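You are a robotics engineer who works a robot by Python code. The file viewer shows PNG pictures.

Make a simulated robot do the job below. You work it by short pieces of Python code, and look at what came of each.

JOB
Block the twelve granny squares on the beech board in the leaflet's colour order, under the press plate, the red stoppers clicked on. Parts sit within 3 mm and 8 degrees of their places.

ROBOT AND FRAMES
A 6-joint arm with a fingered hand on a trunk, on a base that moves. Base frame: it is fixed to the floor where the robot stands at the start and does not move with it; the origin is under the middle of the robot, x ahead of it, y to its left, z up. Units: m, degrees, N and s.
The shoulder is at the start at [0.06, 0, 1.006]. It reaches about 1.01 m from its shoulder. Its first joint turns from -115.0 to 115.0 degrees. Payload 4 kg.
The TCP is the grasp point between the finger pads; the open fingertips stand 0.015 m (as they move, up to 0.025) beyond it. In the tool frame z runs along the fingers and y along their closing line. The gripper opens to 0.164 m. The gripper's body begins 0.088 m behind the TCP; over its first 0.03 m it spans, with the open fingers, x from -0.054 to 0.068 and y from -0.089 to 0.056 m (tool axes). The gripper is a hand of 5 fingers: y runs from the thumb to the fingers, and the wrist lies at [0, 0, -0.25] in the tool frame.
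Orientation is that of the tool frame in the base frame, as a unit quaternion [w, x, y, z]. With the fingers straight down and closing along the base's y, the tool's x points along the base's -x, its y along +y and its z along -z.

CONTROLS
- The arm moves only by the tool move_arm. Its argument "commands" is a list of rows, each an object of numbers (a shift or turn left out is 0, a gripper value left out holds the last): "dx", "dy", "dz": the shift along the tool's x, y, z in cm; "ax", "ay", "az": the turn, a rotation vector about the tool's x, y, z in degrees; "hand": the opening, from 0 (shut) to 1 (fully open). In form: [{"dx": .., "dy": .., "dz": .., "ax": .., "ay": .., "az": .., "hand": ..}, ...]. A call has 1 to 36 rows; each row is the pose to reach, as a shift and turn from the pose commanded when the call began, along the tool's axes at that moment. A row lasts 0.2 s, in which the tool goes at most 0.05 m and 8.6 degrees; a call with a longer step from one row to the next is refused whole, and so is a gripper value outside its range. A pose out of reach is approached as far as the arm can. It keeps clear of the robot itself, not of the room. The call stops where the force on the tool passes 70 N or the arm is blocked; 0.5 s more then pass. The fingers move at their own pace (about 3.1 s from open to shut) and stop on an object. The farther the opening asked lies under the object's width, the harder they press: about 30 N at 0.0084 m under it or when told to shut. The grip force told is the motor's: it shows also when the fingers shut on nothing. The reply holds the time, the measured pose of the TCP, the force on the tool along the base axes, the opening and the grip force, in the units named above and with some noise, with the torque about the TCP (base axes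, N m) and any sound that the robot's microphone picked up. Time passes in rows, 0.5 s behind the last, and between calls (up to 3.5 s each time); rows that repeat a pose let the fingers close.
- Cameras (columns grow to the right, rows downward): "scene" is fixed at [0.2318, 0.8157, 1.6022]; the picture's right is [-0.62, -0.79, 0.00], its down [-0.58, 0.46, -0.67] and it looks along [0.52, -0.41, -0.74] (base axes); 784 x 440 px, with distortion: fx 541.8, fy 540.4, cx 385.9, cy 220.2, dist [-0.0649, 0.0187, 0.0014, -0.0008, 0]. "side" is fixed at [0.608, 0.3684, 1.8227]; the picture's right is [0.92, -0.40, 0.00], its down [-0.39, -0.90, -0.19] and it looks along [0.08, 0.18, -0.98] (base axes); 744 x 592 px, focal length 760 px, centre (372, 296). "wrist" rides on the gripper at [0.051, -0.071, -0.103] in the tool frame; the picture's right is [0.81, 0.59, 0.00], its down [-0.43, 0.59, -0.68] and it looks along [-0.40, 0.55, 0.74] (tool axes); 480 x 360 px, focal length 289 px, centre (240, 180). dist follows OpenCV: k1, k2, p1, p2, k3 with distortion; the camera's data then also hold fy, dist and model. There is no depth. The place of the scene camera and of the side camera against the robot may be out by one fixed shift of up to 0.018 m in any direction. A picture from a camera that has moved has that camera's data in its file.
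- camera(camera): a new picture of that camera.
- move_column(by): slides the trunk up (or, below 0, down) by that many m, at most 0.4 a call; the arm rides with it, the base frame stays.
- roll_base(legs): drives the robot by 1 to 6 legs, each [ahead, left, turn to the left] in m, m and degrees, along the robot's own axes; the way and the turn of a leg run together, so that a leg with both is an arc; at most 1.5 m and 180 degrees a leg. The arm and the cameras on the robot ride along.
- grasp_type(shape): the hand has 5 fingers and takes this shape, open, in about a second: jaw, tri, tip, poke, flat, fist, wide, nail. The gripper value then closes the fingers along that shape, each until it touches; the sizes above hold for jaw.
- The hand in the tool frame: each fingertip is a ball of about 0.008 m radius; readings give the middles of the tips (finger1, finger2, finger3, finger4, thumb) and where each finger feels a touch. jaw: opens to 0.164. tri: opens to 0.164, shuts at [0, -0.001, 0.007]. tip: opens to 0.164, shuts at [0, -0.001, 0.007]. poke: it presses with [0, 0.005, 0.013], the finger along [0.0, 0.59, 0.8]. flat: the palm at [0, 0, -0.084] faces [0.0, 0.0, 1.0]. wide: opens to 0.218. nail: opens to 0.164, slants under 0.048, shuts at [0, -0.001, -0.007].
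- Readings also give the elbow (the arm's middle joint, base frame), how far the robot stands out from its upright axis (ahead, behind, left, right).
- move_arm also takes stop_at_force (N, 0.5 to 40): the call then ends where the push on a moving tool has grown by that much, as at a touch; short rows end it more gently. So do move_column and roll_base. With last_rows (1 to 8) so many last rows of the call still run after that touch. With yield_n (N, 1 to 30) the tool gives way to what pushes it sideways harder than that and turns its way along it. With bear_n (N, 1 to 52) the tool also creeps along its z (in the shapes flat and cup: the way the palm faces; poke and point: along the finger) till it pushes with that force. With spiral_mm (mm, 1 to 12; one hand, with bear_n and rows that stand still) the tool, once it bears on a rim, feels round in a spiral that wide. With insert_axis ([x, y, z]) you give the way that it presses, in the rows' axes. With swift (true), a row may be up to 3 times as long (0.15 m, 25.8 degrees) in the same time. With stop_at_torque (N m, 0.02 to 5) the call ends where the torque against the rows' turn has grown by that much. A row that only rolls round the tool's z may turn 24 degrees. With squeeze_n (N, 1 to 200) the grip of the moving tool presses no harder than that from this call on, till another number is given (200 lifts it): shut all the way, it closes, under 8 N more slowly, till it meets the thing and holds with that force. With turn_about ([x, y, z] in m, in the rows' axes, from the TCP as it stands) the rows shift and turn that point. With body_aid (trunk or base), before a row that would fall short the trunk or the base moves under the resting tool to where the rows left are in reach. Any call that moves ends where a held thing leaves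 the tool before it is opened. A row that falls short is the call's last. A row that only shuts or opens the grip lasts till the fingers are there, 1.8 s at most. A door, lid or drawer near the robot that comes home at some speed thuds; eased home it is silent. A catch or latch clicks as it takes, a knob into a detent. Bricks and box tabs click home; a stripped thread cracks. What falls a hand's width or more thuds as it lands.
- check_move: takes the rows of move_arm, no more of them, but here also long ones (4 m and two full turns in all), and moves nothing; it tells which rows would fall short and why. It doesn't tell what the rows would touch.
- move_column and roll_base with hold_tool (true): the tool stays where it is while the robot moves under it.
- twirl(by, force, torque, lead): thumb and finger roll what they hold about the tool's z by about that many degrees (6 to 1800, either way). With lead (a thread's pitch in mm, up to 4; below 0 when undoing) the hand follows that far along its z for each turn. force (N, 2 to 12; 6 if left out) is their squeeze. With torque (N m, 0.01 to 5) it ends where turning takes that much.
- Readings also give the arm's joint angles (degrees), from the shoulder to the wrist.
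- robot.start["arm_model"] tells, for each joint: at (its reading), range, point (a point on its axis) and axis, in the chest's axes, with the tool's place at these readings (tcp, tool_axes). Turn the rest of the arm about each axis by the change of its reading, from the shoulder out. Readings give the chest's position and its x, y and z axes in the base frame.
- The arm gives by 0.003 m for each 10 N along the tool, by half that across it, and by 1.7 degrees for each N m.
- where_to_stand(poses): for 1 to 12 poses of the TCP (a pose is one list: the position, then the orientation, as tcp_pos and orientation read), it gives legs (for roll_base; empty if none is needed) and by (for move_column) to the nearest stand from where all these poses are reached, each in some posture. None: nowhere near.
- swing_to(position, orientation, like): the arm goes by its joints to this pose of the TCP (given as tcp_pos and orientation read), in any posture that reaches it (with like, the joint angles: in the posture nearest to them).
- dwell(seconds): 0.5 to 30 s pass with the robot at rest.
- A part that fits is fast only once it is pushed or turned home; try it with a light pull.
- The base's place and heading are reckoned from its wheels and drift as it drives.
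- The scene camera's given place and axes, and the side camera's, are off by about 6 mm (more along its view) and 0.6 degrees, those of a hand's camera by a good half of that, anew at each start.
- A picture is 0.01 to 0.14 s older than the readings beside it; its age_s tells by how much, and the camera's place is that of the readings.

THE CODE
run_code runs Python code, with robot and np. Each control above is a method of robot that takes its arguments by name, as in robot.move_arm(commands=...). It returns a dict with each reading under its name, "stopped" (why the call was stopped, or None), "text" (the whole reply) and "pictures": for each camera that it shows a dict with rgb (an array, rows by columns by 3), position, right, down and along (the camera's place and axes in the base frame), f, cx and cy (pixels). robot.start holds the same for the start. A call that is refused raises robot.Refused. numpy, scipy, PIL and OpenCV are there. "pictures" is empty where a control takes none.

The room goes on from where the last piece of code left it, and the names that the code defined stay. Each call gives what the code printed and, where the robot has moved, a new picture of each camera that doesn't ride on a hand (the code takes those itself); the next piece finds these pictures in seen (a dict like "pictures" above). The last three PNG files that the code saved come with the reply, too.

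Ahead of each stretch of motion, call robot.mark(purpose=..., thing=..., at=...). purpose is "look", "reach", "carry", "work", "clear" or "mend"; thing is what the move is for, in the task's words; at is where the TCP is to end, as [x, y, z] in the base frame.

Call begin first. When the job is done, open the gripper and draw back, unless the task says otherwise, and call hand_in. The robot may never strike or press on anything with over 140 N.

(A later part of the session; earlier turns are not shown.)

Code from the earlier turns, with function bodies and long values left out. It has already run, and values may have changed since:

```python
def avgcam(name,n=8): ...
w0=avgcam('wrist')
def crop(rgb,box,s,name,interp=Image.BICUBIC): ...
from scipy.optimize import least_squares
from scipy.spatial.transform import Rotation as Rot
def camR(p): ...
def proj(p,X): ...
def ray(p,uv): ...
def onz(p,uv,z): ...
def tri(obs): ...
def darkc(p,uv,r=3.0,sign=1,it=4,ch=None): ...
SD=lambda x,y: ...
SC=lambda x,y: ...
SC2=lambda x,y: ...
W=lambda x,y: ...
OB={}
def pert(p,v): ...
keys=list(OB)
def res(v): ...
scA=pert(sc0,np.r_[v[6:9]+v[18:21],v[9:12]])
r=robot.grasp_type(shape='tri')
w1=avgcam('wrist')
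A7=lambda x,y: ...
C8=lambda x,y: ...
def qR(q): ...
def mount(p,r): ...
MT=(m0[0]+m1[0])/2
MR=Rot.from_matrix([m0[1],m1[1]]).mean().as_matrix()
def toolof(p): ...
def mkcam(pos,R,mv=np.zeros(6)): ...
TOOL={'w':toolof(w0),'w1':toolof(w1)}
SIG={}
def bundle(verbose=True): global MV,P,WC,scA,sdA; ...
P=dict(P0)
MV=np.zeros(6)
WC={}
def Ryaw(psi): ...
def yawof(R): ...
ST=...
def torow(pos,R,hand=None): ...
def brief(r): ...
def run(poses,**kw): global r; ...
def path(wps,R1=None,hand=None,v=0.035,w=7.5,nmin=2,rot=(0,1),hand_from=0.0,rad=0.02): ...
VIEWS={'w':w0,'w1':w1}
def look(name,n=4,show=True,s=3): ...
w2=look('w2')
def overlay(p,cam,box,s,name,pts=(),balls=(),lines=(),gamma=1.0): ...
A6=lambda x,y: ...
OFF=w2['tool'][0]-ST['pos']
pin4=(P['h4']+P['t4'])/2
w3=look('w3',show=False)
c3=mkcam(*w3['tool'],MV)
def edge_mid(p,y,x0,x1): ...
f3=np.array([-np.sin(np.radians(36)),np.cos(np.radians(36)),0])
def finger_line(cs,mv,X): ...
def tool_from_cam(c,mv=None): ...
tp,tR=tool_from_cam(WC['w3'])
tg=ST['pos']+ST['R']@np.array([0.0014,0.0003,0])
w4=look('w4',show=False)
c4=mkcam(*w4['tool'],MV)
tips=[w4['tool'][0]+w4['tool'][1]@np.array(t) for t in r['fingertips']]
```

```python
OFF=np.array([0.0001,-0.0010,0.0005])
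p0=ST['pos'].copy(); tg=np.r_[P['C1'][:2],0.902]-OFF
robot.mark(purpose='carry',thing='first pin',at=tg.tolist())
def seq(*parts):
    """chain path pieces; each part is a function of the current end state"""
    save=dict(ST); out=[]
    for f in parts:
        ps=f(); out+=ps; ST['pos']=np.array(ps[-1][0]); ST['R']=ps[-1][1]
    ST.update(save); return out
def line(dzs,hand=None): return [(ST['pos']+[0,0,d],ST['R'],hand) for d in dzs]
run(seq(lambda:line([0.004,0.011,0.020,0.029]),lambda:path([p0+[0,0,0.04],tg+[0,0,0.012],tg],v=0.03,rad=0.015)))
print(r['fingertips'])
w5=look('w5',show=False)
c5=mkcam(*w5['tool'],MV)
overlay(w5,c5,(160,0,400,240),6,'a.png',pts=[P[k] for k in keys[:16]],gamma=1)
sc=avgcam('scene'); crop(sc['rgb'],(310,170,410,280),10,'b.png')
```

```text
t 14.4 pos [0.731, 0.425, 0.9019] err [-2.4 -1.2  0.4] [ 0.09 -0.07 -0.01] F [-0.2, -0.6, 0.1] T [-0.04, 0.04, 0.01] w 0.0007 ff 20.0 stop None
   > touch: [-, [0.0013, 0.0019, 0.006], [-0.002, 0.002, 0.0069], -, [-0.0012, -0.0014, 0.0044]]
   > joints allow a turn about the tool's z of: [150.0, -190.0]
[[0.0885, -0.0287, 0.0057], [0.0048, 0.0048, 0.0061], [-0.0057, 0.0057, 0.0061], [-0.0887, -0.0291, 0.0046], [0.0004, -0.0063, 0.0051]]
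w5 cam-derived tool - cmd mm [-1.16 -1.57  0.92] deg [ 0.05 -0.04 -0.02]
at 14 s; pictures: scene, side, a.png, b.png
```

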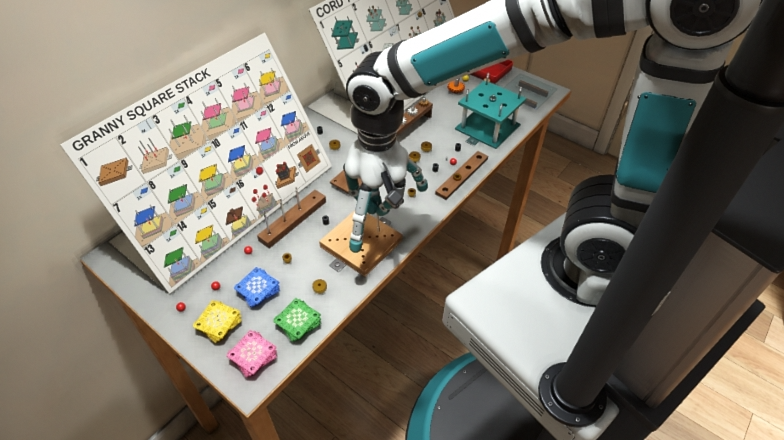

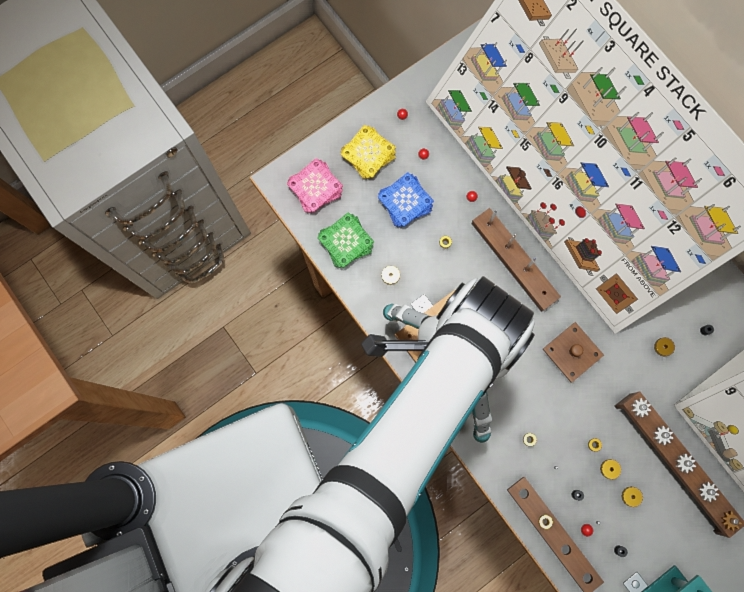

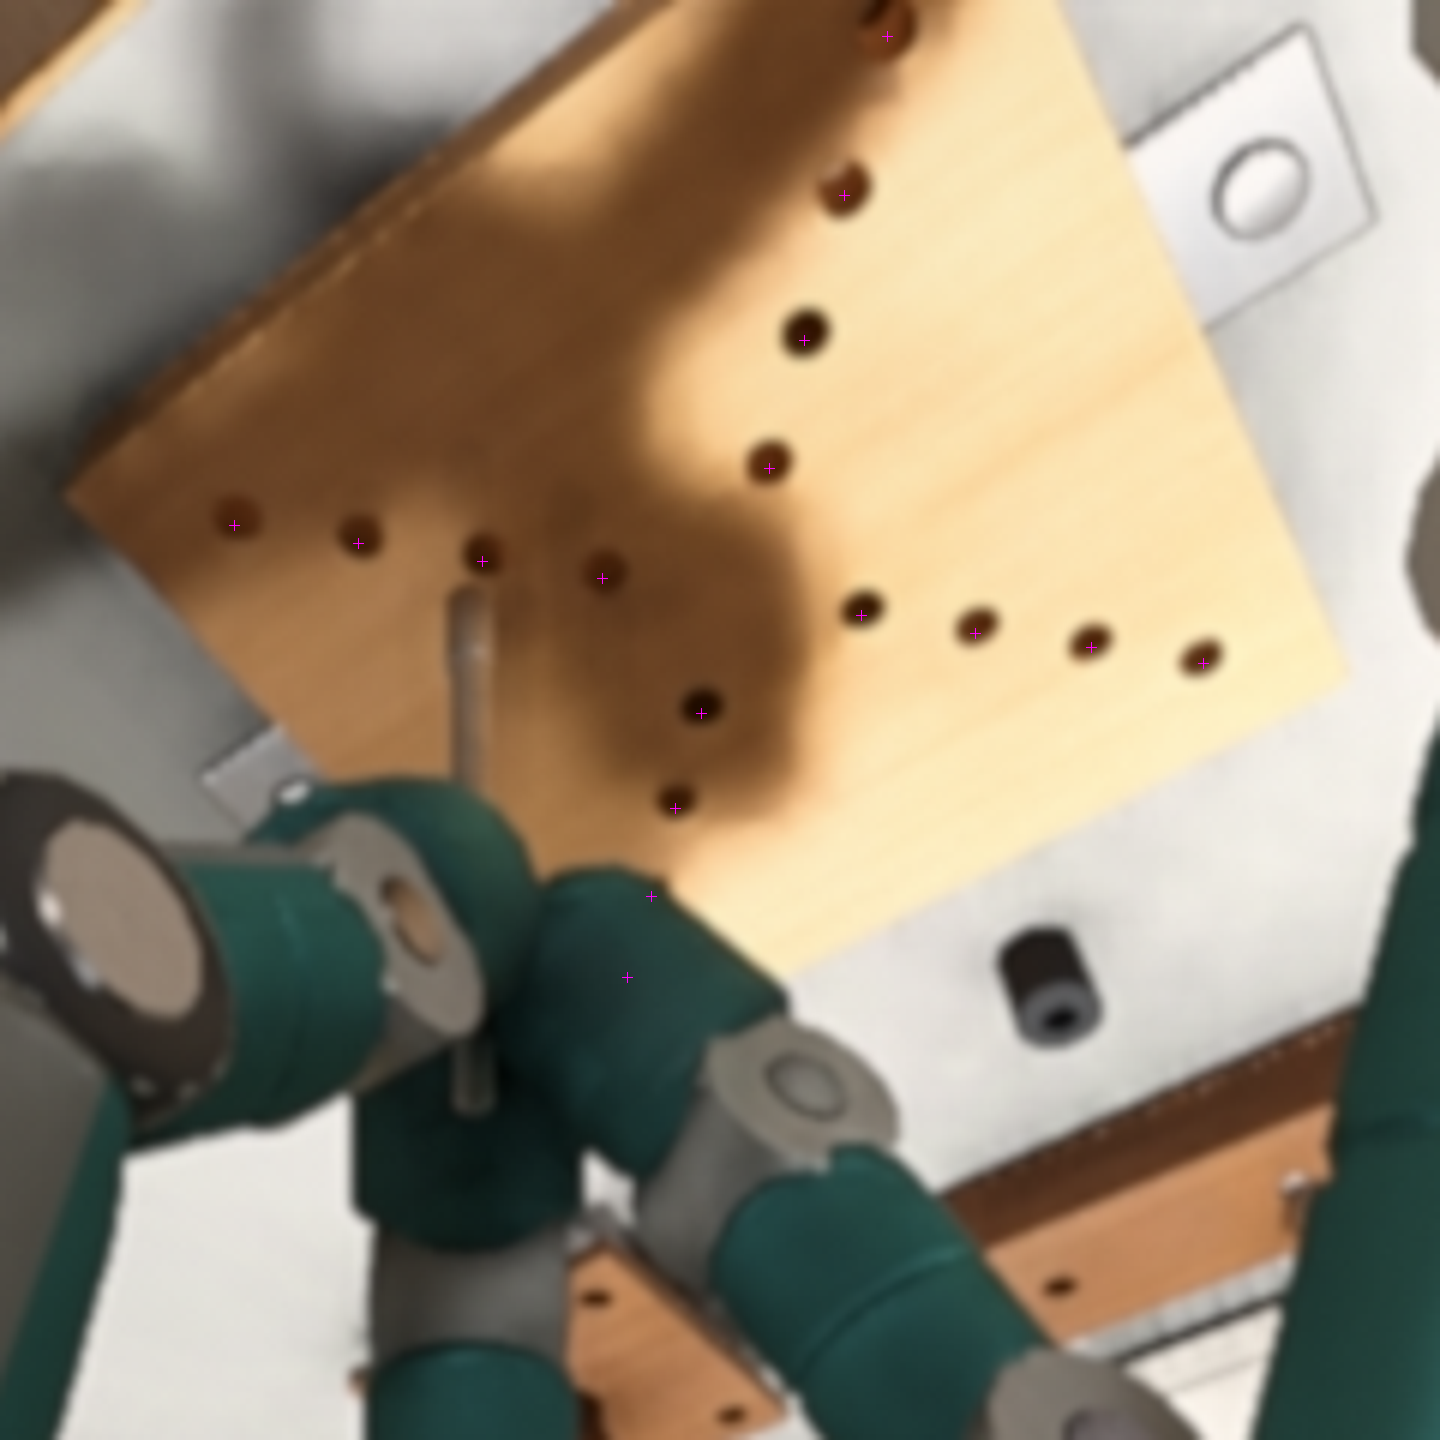

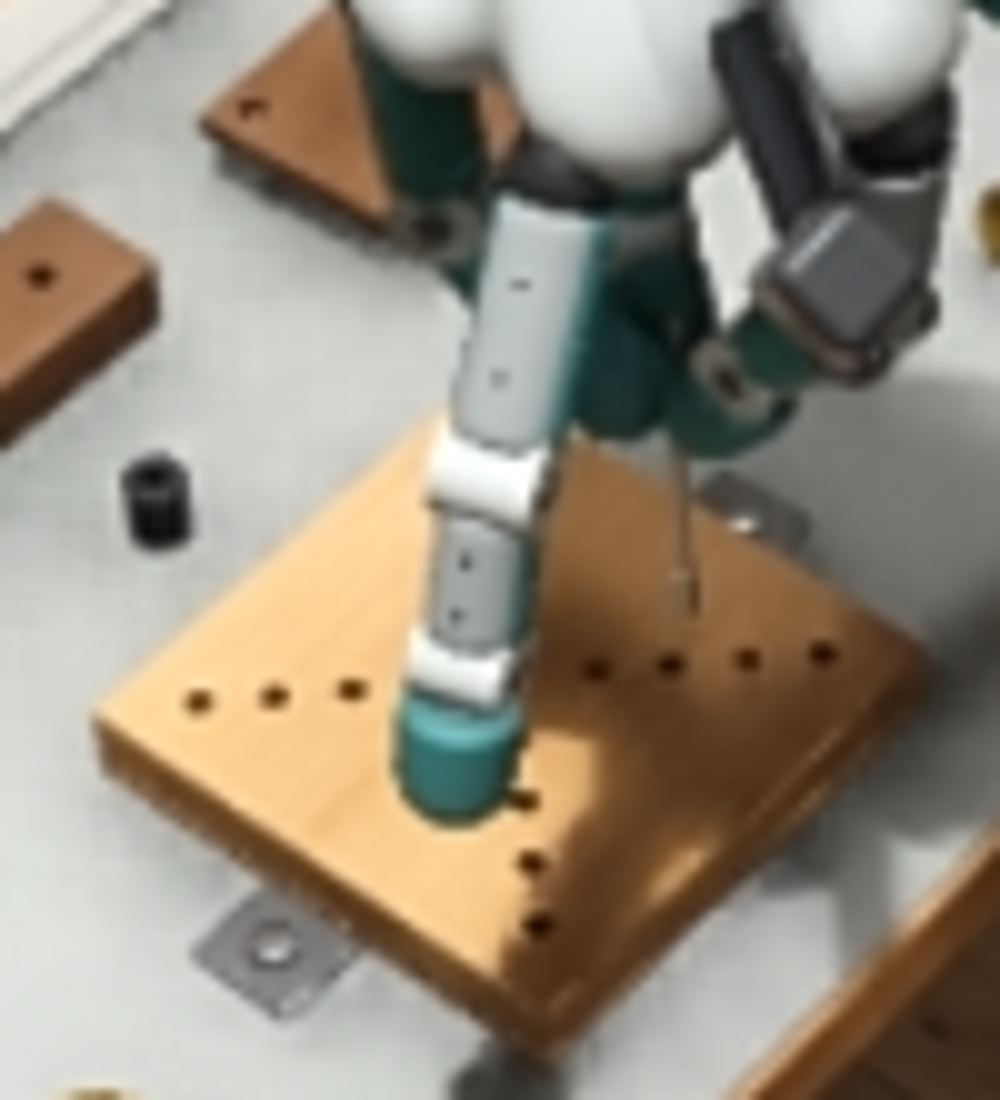

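```python
def fit_hole(p,cam,X,rad=0.0023,chan=None,shadow=True):
    """fit a blurred dark disc (as projected) on a sloped ground; returns centre px, contrast, rms"""
    from scipy.special import erf
    g=p['rgb'].mean(2) if chan is None else p['rgb']@np.array(chan)
    uv=proj(cam,X)[0]; J=np.array([proj(cam,X+d)[0]-uv for d in np.eye(3)[:2]*1e-3]).T/1e-3; Ji=np.linalg.inv(J)
    R=np.linalg.norm(J,2)*rad*1.0+3.5
    x0,x1,y0,y1=int(uv[0]-R),int(uv[0]+R+1),int(uv[1]-R),int(uv[1]+R+1)
    if x0<0 or y0<0 or x1>g.shape[1] or y1>g.shape[0]: return None
    Y,Xg=np.mgrid[y0:y1,x0:x1]+0.5; s=g[y0:y1,x0:x1]; m=np.hypot(Xg-uv[0],Y-uv[1])<R; q=np.c_[Xg[m],Y[m]]; s=s[m]
    def f(v):
        d=q-v[:2]; w=d@Ji.T; rr=np.linalg.norm(w,axis=1)+1e-9; sc=np.linalg.norm((w/rr[:,None])@Ji,axis=1)
        a=0.5*(1-erf((rr-v[2]*1e-3)/sc/(1.414*v[3])))
        bg=v[4]+d@v[5:7]; return bg*(1-a*v[7])-s
    o=least_squares(f,np.r_[uv,rad*1e3,1.0,np.percentile(s,75),0,0,0.6],bounds=([-1e4,-1e4,rad*700,0.4,0,-50,-50,0],[1e4,1e4,rad*1400,1.8,400,50,50,1]))
    return o.x[:2],o.x[7],np.sqrt((o.fun**2).mean())/(o.x[4]*o.x[7]+1e-6),o.x[2]
HK=keys[:16]
TOOL['w5']=w5['tool']
for k in HK:
    o=fit_hole(w5,c5,P[k])
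    if o is None: continue
    print(k,np.round(o[0],2),np.round(o[1:],2))
    if k not in('B2','B3','D2','D3'): OB[k]['w5']=o[0]
OB['h4']['w5']=A6(1059,1286); OB['plA']['w5']=A6(732,1415); OB['plD']['w5']=A6(595,1298); OB['cornA']['w5']=A6(1352,678)
OB['h4']['sc']=darkc(sc,(310+41/10,170+274/10),2.5)
bundle()
Hs=np.array([P[k] for k in HK]); C=Hs.mean(0)
print(np.round(C,4),[round(float(np.linalg.norm(P[k]-C))/2**.5*1e3,2) for k in HK],[round(float(np.degrees(np.arctan2(*(P[k]-C)[1::-1]))-45)%90,2) for k in HK])
tp,tR=tool_from_cam(WC['w5']); print('tool-cmd',np.round((tp-ST['pos'])*1e3,2),np.round(np.degrees(Rot.from_matrix(tR@ST['R'].T).as_rotvec()),2))
overlay(w5,WC['w5'],(215,75,265,145),18,'a.png',pts=[P['C1']]+[tp+tR@[0,0,z] for z in(0.06,0.065,0.07,0.075)],gamma=0.7)
overlay(sc,scA,(360,205,395,245),28,'b.png',pts=[P['C1']]+[tp+tR@[0,0,z] for z in(0.06,0.065,0.07,0.075)],gamma=0.7)
```

```text
A0 [303.79 101.56] [0.84 0.05 2.28]
A1 [322.87 104.36] [0.78 0.02 2.31]
A2 [341.79 107.04] [0.81 0.02 2.24]
A3 [360.29 109.67] [0.78 0.01 2.25]
B0 [277.02 117.71] [0.79 0.03 2.37]
B1 [272.9 133.3] [0.73 0.07 2.46]
B2 [266.99 148.1 ] [0.65 0.26 3.22]
B3 [260.91 165.81] [0.08 0.17 3.22]
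C0 [260.9   95.56] [0.49 0.06 2.49]
C1 [240.62  92.35] [0.64 0.14 2.36]
C2 [220.15  89.46] [0.63 0.06 2.49]
C3 [199.76  86.57] [0.45 0.1  2.6 ]
D0 [288.34  77.1 ] [0.77 0.06 2.45]
D1 [294.28  55.5 ] [0.89 0.01 2.36]
D2 [301.04  31.94] [0.68 0.1  2.32]
cost 47.8 n 467 mount mm [ 0.97 -1.45 -0.35] +- [0.5  0.68 1.97] deg [-0.15 -0.06 -0.04] odo [-0.0053 -0.0052 -0.0005]
view err {'w': [-0.03, -0.03, -0.15, -0.03, 0.06, 0.0], 'w1': [0.37, 0.02, 0.0, 0.02, -0.04, -0.06], 'w2': [-0.25, -0.4, -0.14, -0.02, -0.05, 0.02], 'w3': [-0.03, 0.62, 0.04, -0.0, -0.0, 0.0], 'w5': [-0.02, -0.13, 0.27, -0.0, 0.0, 0.01]}
sd rms 0.23 []
sc rms 0.2 []
w rms 0.31 [('tab1', [-1.8, -0.2])]
w1 rms 0.24 []
w2 rms 0.43 []
w3 rms 0.23 []
w5 rms 0.09 []
[0.7492 0.4503 0.8206] [10.93, 20.86, 30.84, 40.77, 10.96, 20.76, 30.88, 40.78, 10.88, 20.89, 30.89, 40.73, 10.94, 20.88, 30.9, 40.76] [12.87, 12.68, 12.9, 12.91, 12.7, 12.98, 12.9, 12.69, 13.3, 12.84, 12.86, 12.88, 12.66, 12.83, 12.81, 12.86]
tool-cmd [-1.18 -1.71  1.19] [ 0.05 -0.04 -0.01]
at 14 s; pictures: a.png, b.png
```

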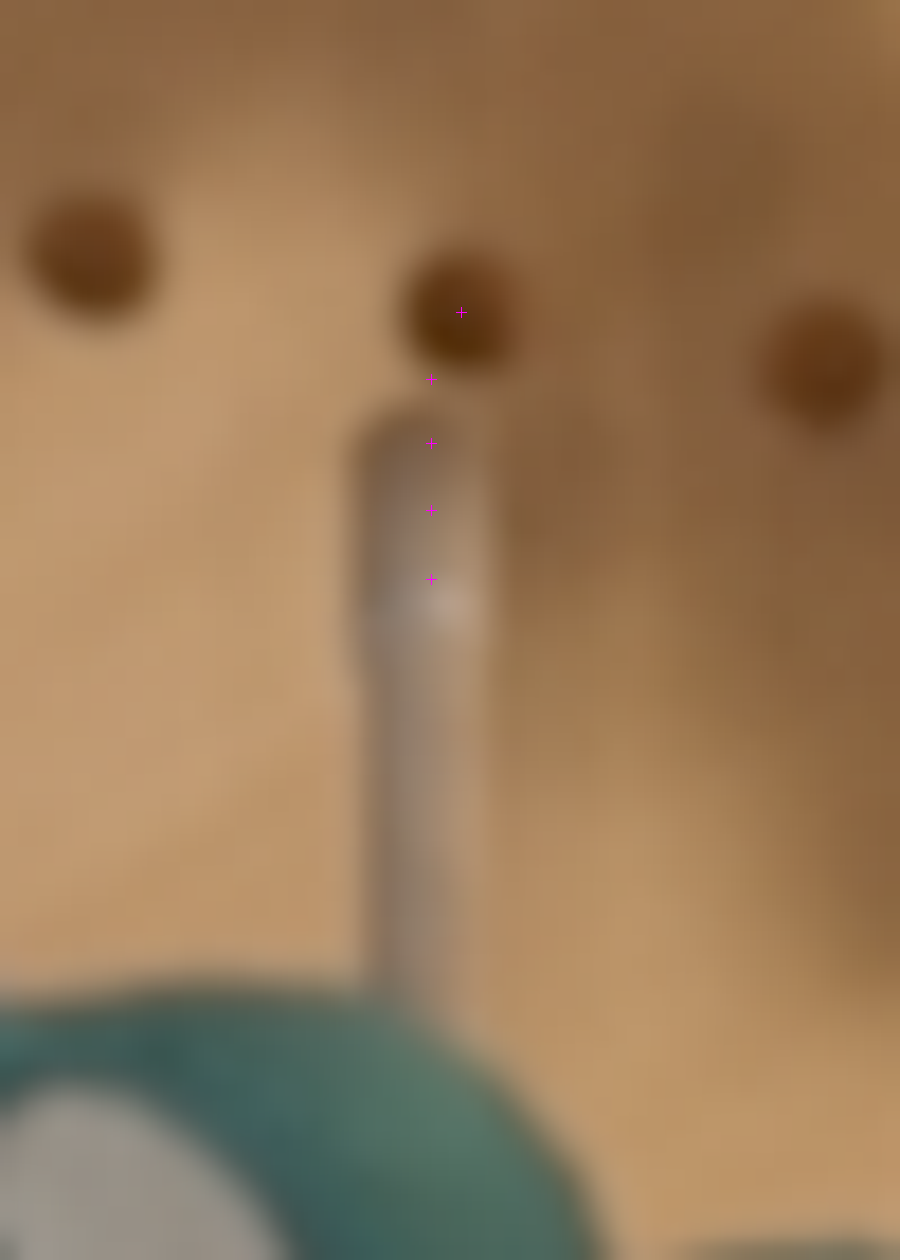

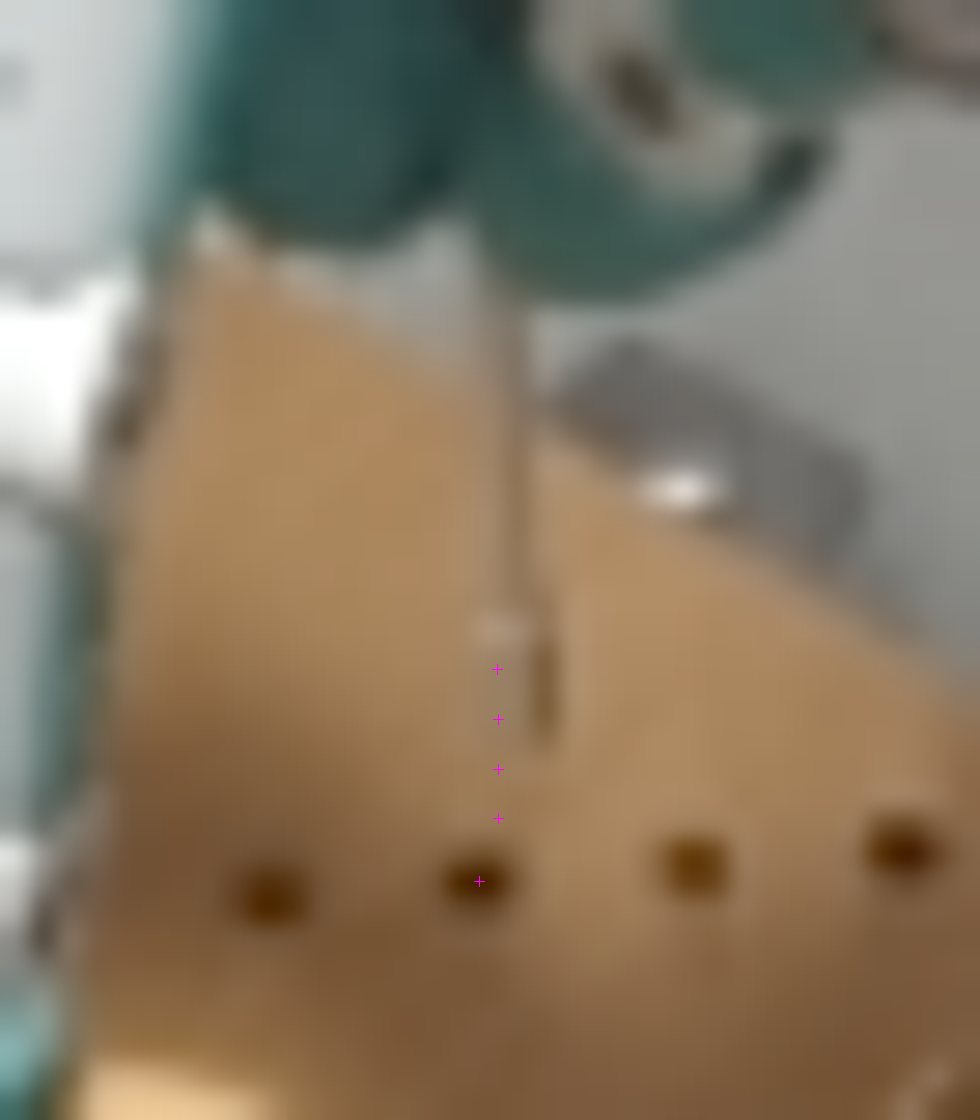

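```python
RING=[0.011,0.021,0.031,0.041]
def board_model(c,a):
    out=[]
    for arm,q in zip('ABCD',(45,-45,-135,135)):
        for rr in RING: out.append(c+rr*2**.5*np.array([np.cos(a+np.radians(q)),np.sin(a+np.radians(q)),0]))
    return np.array(out)
def board_fit(X):
    Hs=np.array([X[k] for k in HK]); c=Hs.mean(0); M=board_model(np.zeros(3),0); d=Hs-c
    a=np.arctan2((M[:,0]*d[:,1]-M[:,1]*d[:,0]).sum(),(M[:,:2]*d[:,:2]).sum()); return c,a,Hs
def board_rigid(cs,mv,X):
    c,a,Hs=board_fit(X); return ((Hs-board_model(c,a))[:,:2]/0.00005).ravel()
EXTRA=[finger_line,board_rigid]
bundle(); C,BA,_=board_fit(P); print(C,np.degrees(BA))
for k,x in zip(HK,board_model(C,BA)): P[k]=x
tp,tR=tool_from_cam(WC['w5']); OFF=tp-ST['pos']; print('OFF',OFF*1e3)
def on_toolz(uv,z):
    c=mkcam(np.zeros(3),np.eye(3),MV); d=ray(c,uv); return c['position']+d*(z-c['position'][2])/d[2]
foot=on_toolz(np.array([215+421/18,75+467/18]),0.068); print('foot in tool',foot*1e3)
fw=tp+tR@foot; d=P['C1']-fw; print('foot to hole',d*1e3)
```

```text
cost 51.6 n 499 mount mm [ 1.16 -1.72 -0.23] +- [0.49 0.66 1.96] deg [-0.18 -0.09 -0.04] odo [-0.0068 -0.0065 -0.0004]
view err {'w': [-0.04, -0.04, -0.12, -0.03, 0.05, 0.0], 'w1': [0.41, 0.01, 0.1, 0.03, -0.04, -0.05], 'w2': [-0.04, -0.33, -0.12, -0.01, -0.06, 0.03], 'w3': [0.12, 0.67, 0.04, -0.0, -0.01, 0.0], 'w5': [-0.42, -0.22, 0.11, -0.01, 0.01, 0.0]}
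sd rms 0.23 []
sc rms 0.2 []
w rms 0.3 [('tab1', [-1.8, -0.2])]
w1 rms 0.24 []
w2 rms 0.43 []
w3 rms 0.23 []
w5 rms 0.11 []
[0.74915863 0.4501875  0.81935682] 12.865553914853924
OFF [-1.57988286 -1.79546784  1.02674711]
foot in tool [-0.13435555 -0.52255962 68.        ]
foot to hole [  1.97400807   0.84714662 -15.1695472 ]
at 14 s; pictures: none, as the robot has not moved
```

```python
tg=ST['pos']+np.r_[d[:2],0]; z0=ST['pos'][2]+d[2]
robot.mark(purpose='carry',thing='first pin',at=[tg[0],tg[1],z0-0.006])
zs=[0.011,0.007,0.004,0.0025,0.0015,0.0005,-0.0005,-0.0015,-0.0025,-0.004,-0.006]
run([(np.r_[tg[:2],z0+z],ST['R'],None) for z in zs],stop_at_force=3)
print(z0,r['fingertips'])
w6=look('w6',show=False)
c6=mkcam(*w6['tool'],MV)
overlay(w6,c6,(180,60,300,200),9,'a.png',pts=[P[k] for k in HK],gamma=0.7)
```

```text
t 17.4 pos [0.735, 0.4268, 0.884] err [-0.4 -0.2  3.7] [ 0.07  0.09 -0.01] F [0.5, 0.3, 0.5] T [-0.03, 0.0, 0.04] w 0.0002 ff 19.7 stop stopped in row 11: the force on the tool changed by as much as was asked; the commanded pose now lies on the row's line, as far along as the tool got
   > touch: [-, [0.0002, 0.0015, 0.006], [-0.0011, 0.0022, 0.0054], -, [-0.0012, -0.0008, 0.0064]]
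   > joints allow a turn about the tool's z of: [150.0, -190.0]
   > stopped in row 11: the force on the tool changed by as much as was asked; the commanded pose now lies on the row's line, as far along as the tool got
0.8863304528020404 [[0.0885, -0.0287, 0.0057], [0.0042, 0.0046, 0.0061], [-0.0056, 0.0061, 0.0063], [-0.0887, -0.0291, 0.0046], [0.0004, -0.0063, 0.0051]]
w6 cam-derived tool - cmd mm [ 1.47 -0.72 -0.67] deg [-0.05 -0.08 -0.11]
at 17 s; pictures: scene, side, a.png
```

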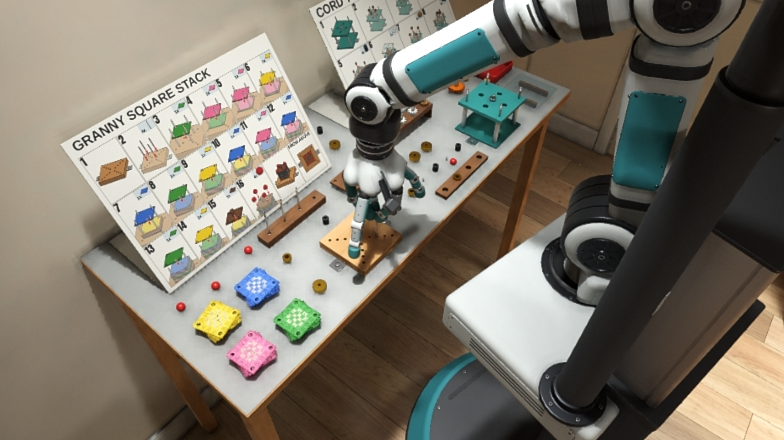

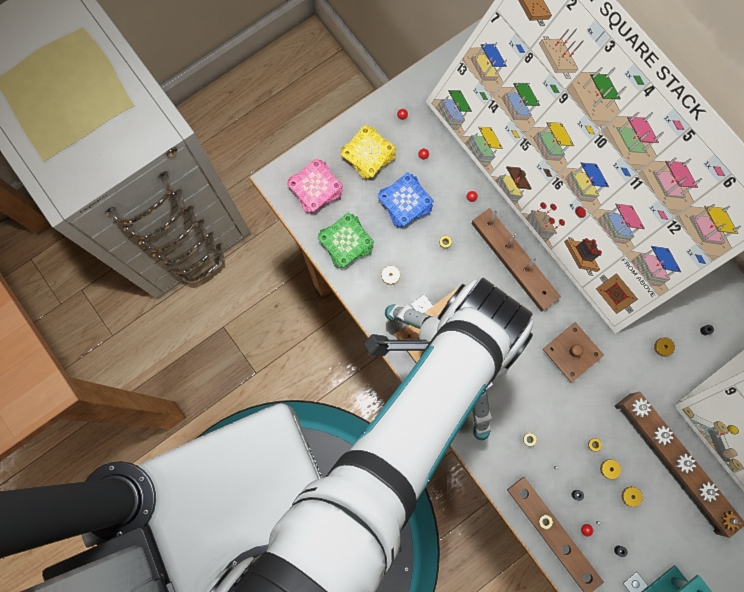

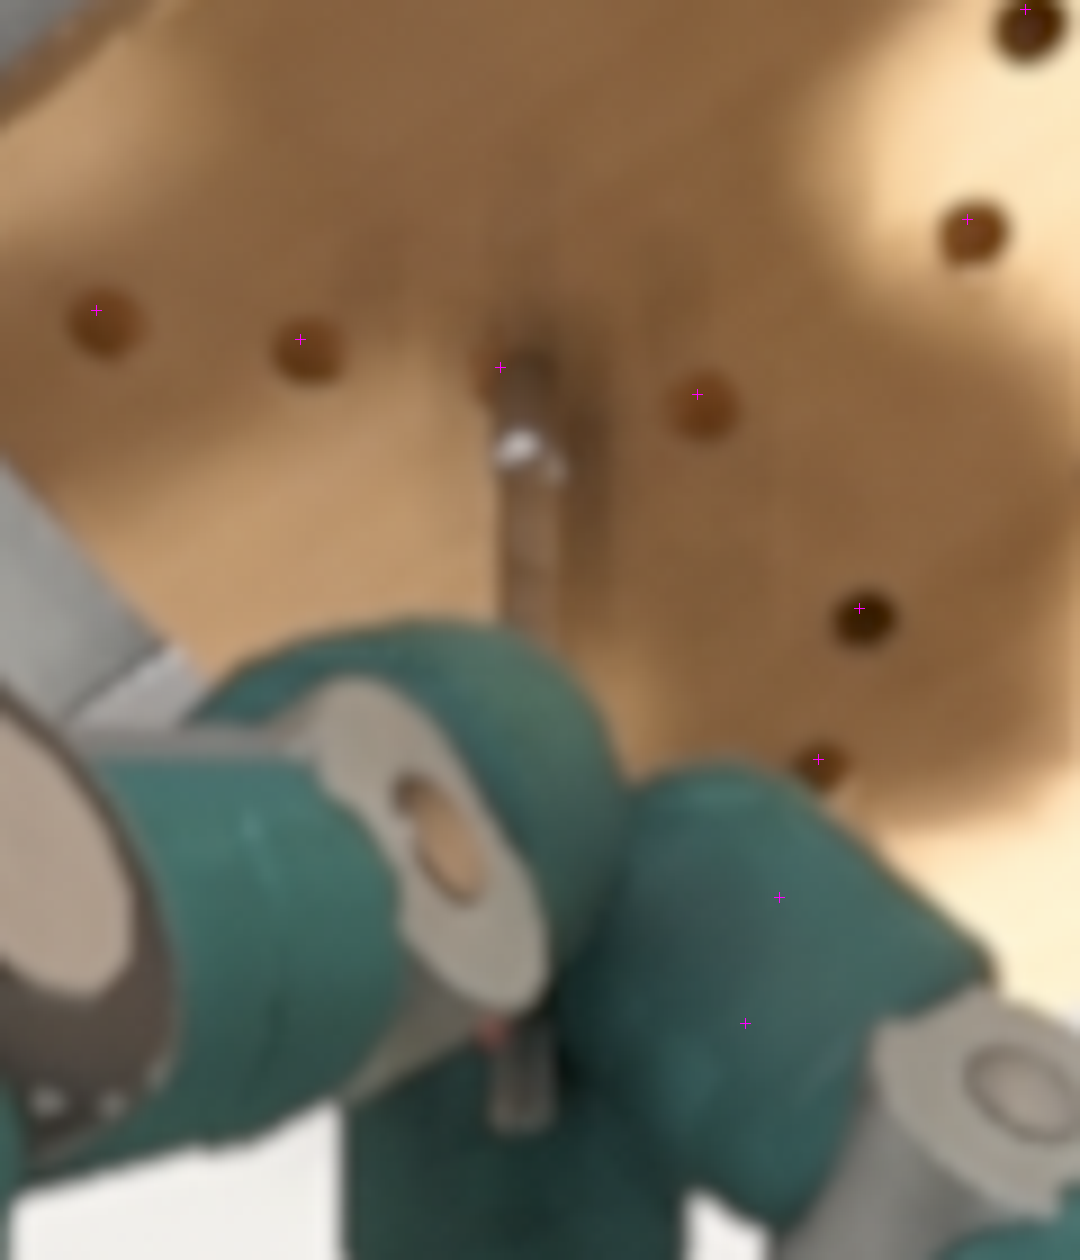

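```python
def pnp(p,obs,sig=0.15,prior=None,sp=0.002,sr=0.12):
    """tool pose from image points of known world points"""
    pos0,R0=prior if prior is not None else (p['tool'][0],p['st']['R'])
    X=np.array([o[0] for o in obs]); uv=np.array([o[1] for o in obs])
    def f(v):
        c=mkcam(pos0+v[:3],Rot.from_rotvec(v[3:]).as_matrix()@R0,MV)
        return np.r_[((proj(c,X)-uv)/sig).ravel(),v[:3]/sp,v[3:]/np.radians(sr)]
    s=least_squares(f,np.zeros(6),x_scale=1e-3,loss='soft_l1',f_scale=1.5)
    pos=pos0+s.x[:3]; R=Rot.from_rotvec(s.x[3:]).as_matrix()@R0
    return pos,R,s.fun[:-6].reshape(-1,2)*sig
def board_pose(p,skip=(),verbose=True,maxrms=0.085,use=None):
    pos,R=p['tool'][0],p['st']['R']
    for it in range(3):
        c=mkcam(pos,R,MV); obs=[]; ks=[]
        for k in (use or HK):
            if k in skip: continue
            o=fit_hole(p,c,P[k])
            if o is None or o[1]<0.3 or o[2]>(maxrms if it else 0.15) or not 2.0<o[3]<2.75: continue
            obs.append((P[k],o[0])); ks.append(k)
        pos,R,e=pnp(p,obs)
    if verbose: print('board pnp n',len(ks),'rms',np.round(np.sqrt((e**2).mean()),2),'tool',np.round(pos,5),'-cmd',np.round((pos-p['st']['pos'])*1e3,2),'-camread',np.round((pos-p['tool'][0])*1e3,2),'rot',np.round(np.degrees(Rot.from_matrix(R@p['st']['R'].T).as_rotvec()),2),ks)
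    p['fit']=(pos,R); p['cam']=mkcam(pos,R,MV); return pos,R
print('aim',ST['aim'][0])
board_pose(w5,skip=['B2','B3']); board_pose(w6,skip=['B1','B2','B3','C1'])
overlay(w6,w6['cam'],(215,80,265,140),20,'a.png',pts=[P['C1']],balls=[],lines=[[P['C1']+0.0023*np.array([np.cos(t),np.sin(t),0]) for t in np.linspace(0,6.3,30)]],gamma=0.6)
```

```text
aim [0.7353926  0.42702487 0.88033045]
board pnp n 10 rms 0.11 tool [0.73176 0.42445 0.90262] -cmd [-1.66 -1.73  1.12] -camread [-0.5  -0.15  0.2 ] rot [ 0.01 -0.05 -0.03] ['A0', 'A1', 'A2', 'A3', 'B0', 'B1', 'C0', 'C2', 'D0', 'D1']
board pnp n 8 rms 0.11 tool [0.73528 0.42588 0.88337] -cmd [ 0.28 -0.92 -0.63] -camread [-1.18 -0.2   0.03] rot [ 0.12 -0.06 -0.03] ['A1', 'A2', 'A3', 'B0', 'C0', 'C3', 'D0', 'D1']
at 17 s; pictures: a.png
```

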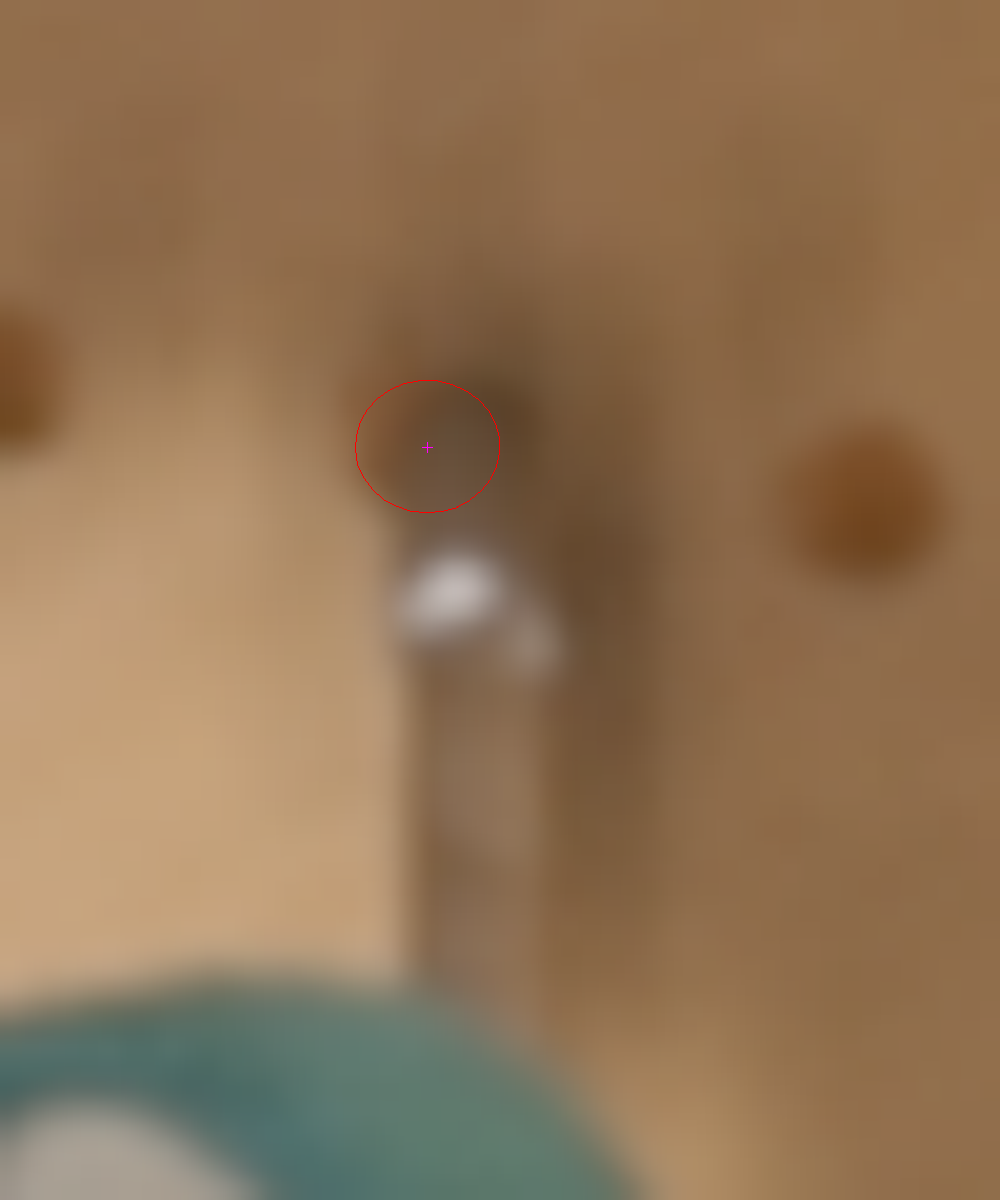

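```python
OFF=np.array([-0.0001,-0.00115,0.0005])
ST['pos']=np.r_[ST['aim'][0][:2],w6['fit'][0][2]-OFF[2]]
p0=ST['pos'].copy(); tg=p0+[-0.0001,-0.00145,0]
robot.mark(purpose='mend',thing='first pin',at=(tg-[0,0,0.006]).tolist())
poses=[(p0+[0,0,0.002],ST['R'],None),(tg+[0,0,0.0025],ST['R'],None)]+[(tg+[0,0,z],ST['R'],None) for z in(0.002,0.001,0,-0.001,-0.002,-0.0035,-0.005)]
run(poses,stop_at_force=4)
w7=look('w7',show=False); board_pose(w7,skip=['B1','B2','B3','C1'])
circ=lambda X,rr:[X+rr*np.array([np.cos(t),np.sin(t),0]) for t in np.linspace(0,6.3,30)]
overlay(w7,w7['cam'],(200,80,280,200),11,'a.png',pts=[P['C1']],lines=[circ(P['C1'],0.0023)],gamma=0.6)
```

```text
t 19.7 pos [0.7348, 0.4259, 0.8794] err [-0.5  0.3  1.5] [ 0.07  0.09 -0.01] F [-0.4, -0.8, 0.4] T [-0.01, 0.0, -0.01] w 0.0003 ff 20.0 stop None
   > touch: [-, [-0.0004, 0.0017, 0.0061], [-0.0019, 0.0019, 0.0061], -, [-0.0005, -0.0002, 0.0062]]
   > joints allow a turn about the tool's z of: [150.0, -190.0]
w7 cam-derived tool - cmd mm [-1.76 -1.44 -0.01] deg [ 0.02 -0.05 -0.1 ]
board pnp n 8 rms 0.08 tool [0.73447 0.42496 0.87834] -cmd [-0.82 -0.61  0.48] -camread [0.94 0.83 0.49] rot [ 0.08 -0.08  0.01] ['A0', 'A1', 'A2', 'A3', 'B0', 'C3', 'D0', 'D1']
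at 20 s; pictures: scene, side, a.png
```

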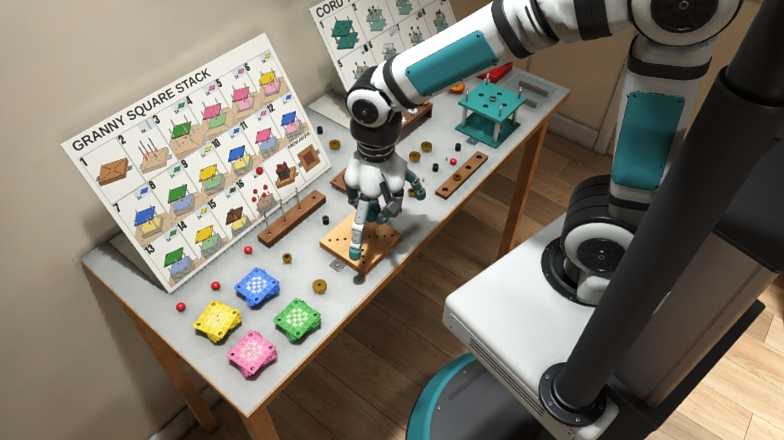

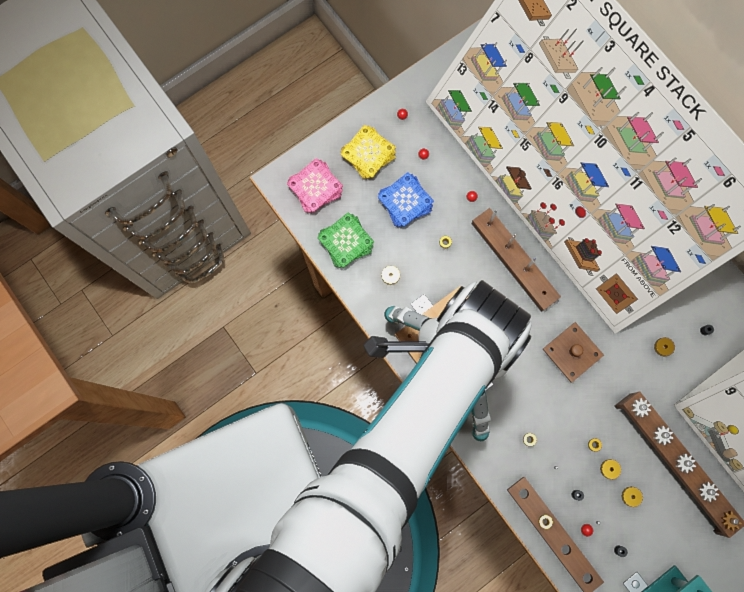

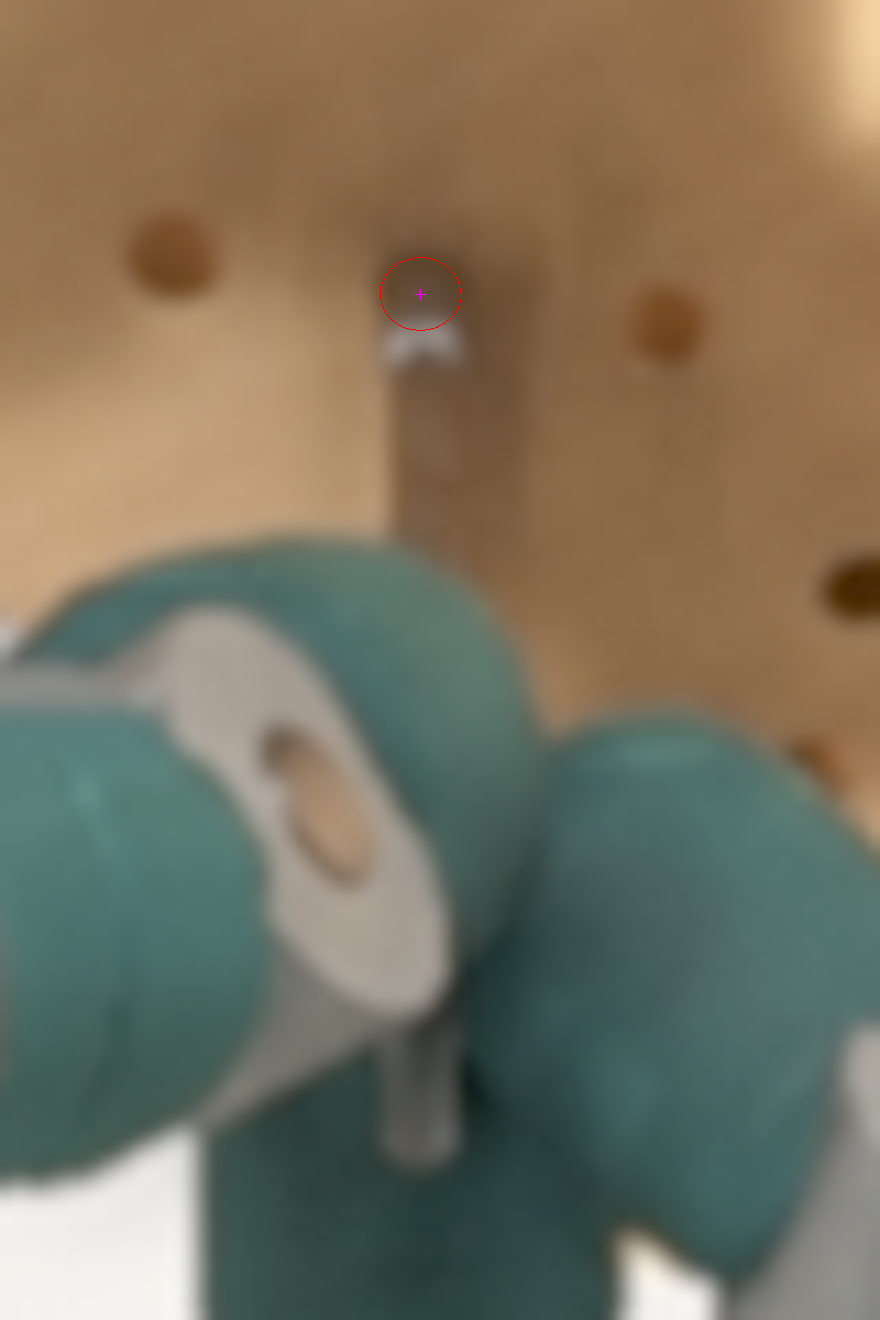

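```python
p0=ST['pos'].copy(); tg=p0+[-0.0009,0.0001,0]
robot.mark(purpose='work',thing='first pin',at=(tg-[0,0,0.008]).tolist())
run([(tg+[0,0,-z],ST['R'],None) for z in np.arange(0.0015,0.0145,0.0012)],stop_at_force=12)
print(r['fingertips'])
w8=look('w8',show=False); board_pose(w8,skip=['B1','B2','B3','C1'])
overlay(w8,w8['cam'],(200,80,280,200),11,'a.png',pts=[P['C1']],lines=[circ(P['C1'],0.0023)],gamma=0.6)
```

```text
t 22.4 pos [0.7328, 0.4257, 0.8682] err [-1.6  0.   3.8] [ 0.34 -0.13 -0.01] F [1.1, 0.7, 6.1] T [-0.03, -0.01, 0.01] w 0.001 ff 20.3 stop None
   > touch: [-, [0.0011, 0.0009, 0.0057], [-0.0023, 0.0026, 0.0064], -, [-0.0013, -0.0017, 0.0052]]
   > joints allow a turn about the tool's z of: [150.0, -190.0]
[[0.0885, -0.0287, 0.0057], [0.0055, 0.0054, 0.006], [-0.0046, 0.0054, 0.006], [-0.0887, -0.0291, 0.0046], [0.0003, -0.0069, 0.0063]]
w8 cam-derived tool - cmd mm [-1.28 -0.52  3.64] deg [ 0.18 -0.09 -0.08]
board pnp n 7 rms 0.13 tool [0.73388 0.42504 0.86788] -cmd [-0.51 -0.64  3.51] -camread [ 0.77 -0.11 -0.13] rot [ 0.14 -0.07 -0.03] ['A1', 'A2', 'A3', 'B0', 'C0', 'C3', 'D1']
at 22 s; pictures: scene, side, a.png
```

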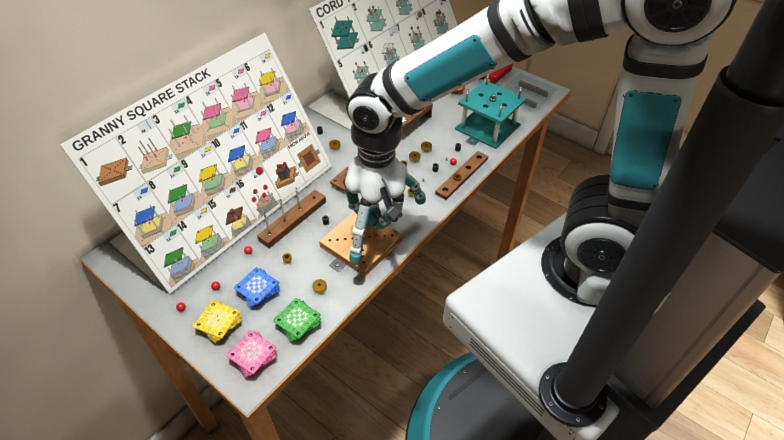

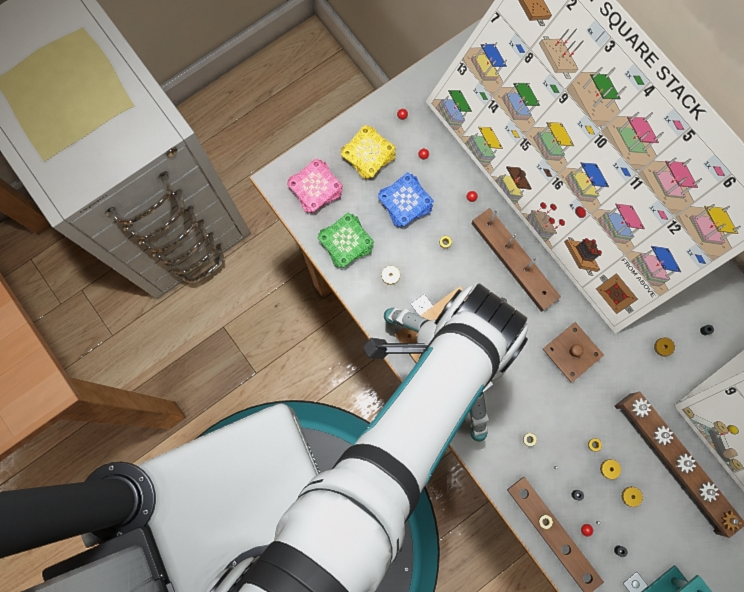

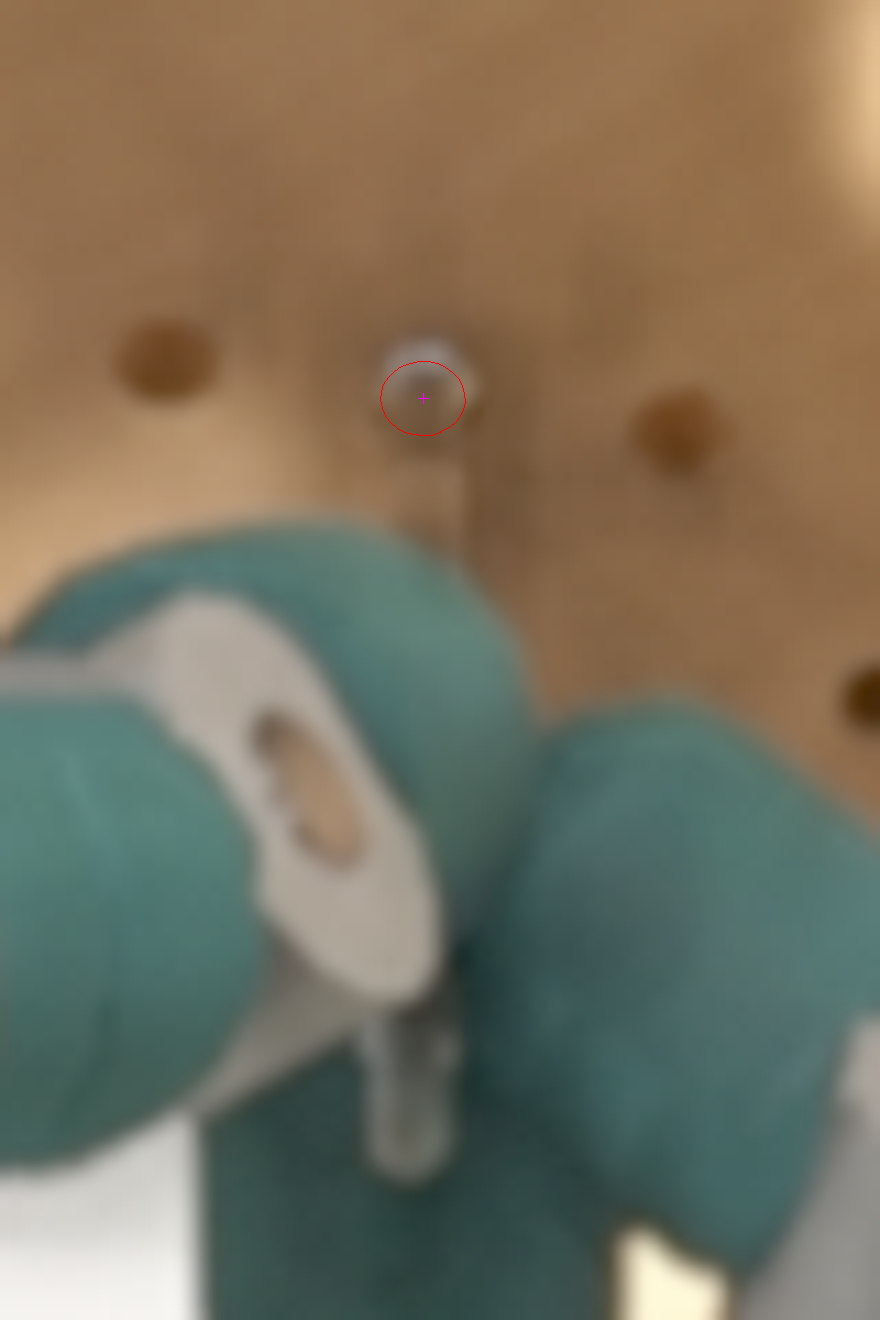

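```python
p0=ST['pos'].copy()
robot.mark(purpose='work',thing='first pin',at=(p0+[0,0,0.001]).tolist())
run([(p0+[0,0,-z],ST['R'],None) for z in (0.0015,0.003,0.004,0.004)])
print(r['fingertips'])
w9=look('w9',show=False); board_pose(w9,skip=['B1','B2','B3','C1'])
overlay(w9,w9['cam'],(200,80,280,200),11,'a.png',pts=[P['C1']],lines=[circ(P['C1'],0.0023)],gamma=0.6)
```

```text
t 23.7 pos [0.7321, 0.4258, 0.8651] err [-2.3  0.1  4.7] [ 0.18 -0.14 -0.01] F [0.4, 0.2, 9.5] T [0.01, 0.02, 0.01] w 0.0021 ff 20.6 stop None
   > touch: [-, [0.0014, 0.0008, 0.0052], [-0.0013, 0.0013, 0.0055], -, [-0.001, -0.0015, 0.0044]]
   > joints allow a turn about the tool's z of: [150.0, -190.0]
[[0.0885, -0.0287, 0.0057], [0.0047, 0.0045, 0.0043], [-0.0051, 0.0051, 0.0044], [-0.0887, -0.0291, 0.0046], [-0.0003, -0.007, 0.0053]]
w9 cam-derived tool - cmd mm [-0.79  0.2   3.57] deg [ 0.09 -0.28 -0.02]
board pnp n 7 rms 0.05 tool [0.73335 0.42477 0.86426] -cmd [-1.04 -0.91  3.89] -camread [-0.25 -1.11  0.32] rot [ 0.1  -0.04 -0.05] ['A1', 'A2', 'A3', 'B0', 'C0', 'C3', 'D1']
at 24 s; pictures: scene, side, a.png
```

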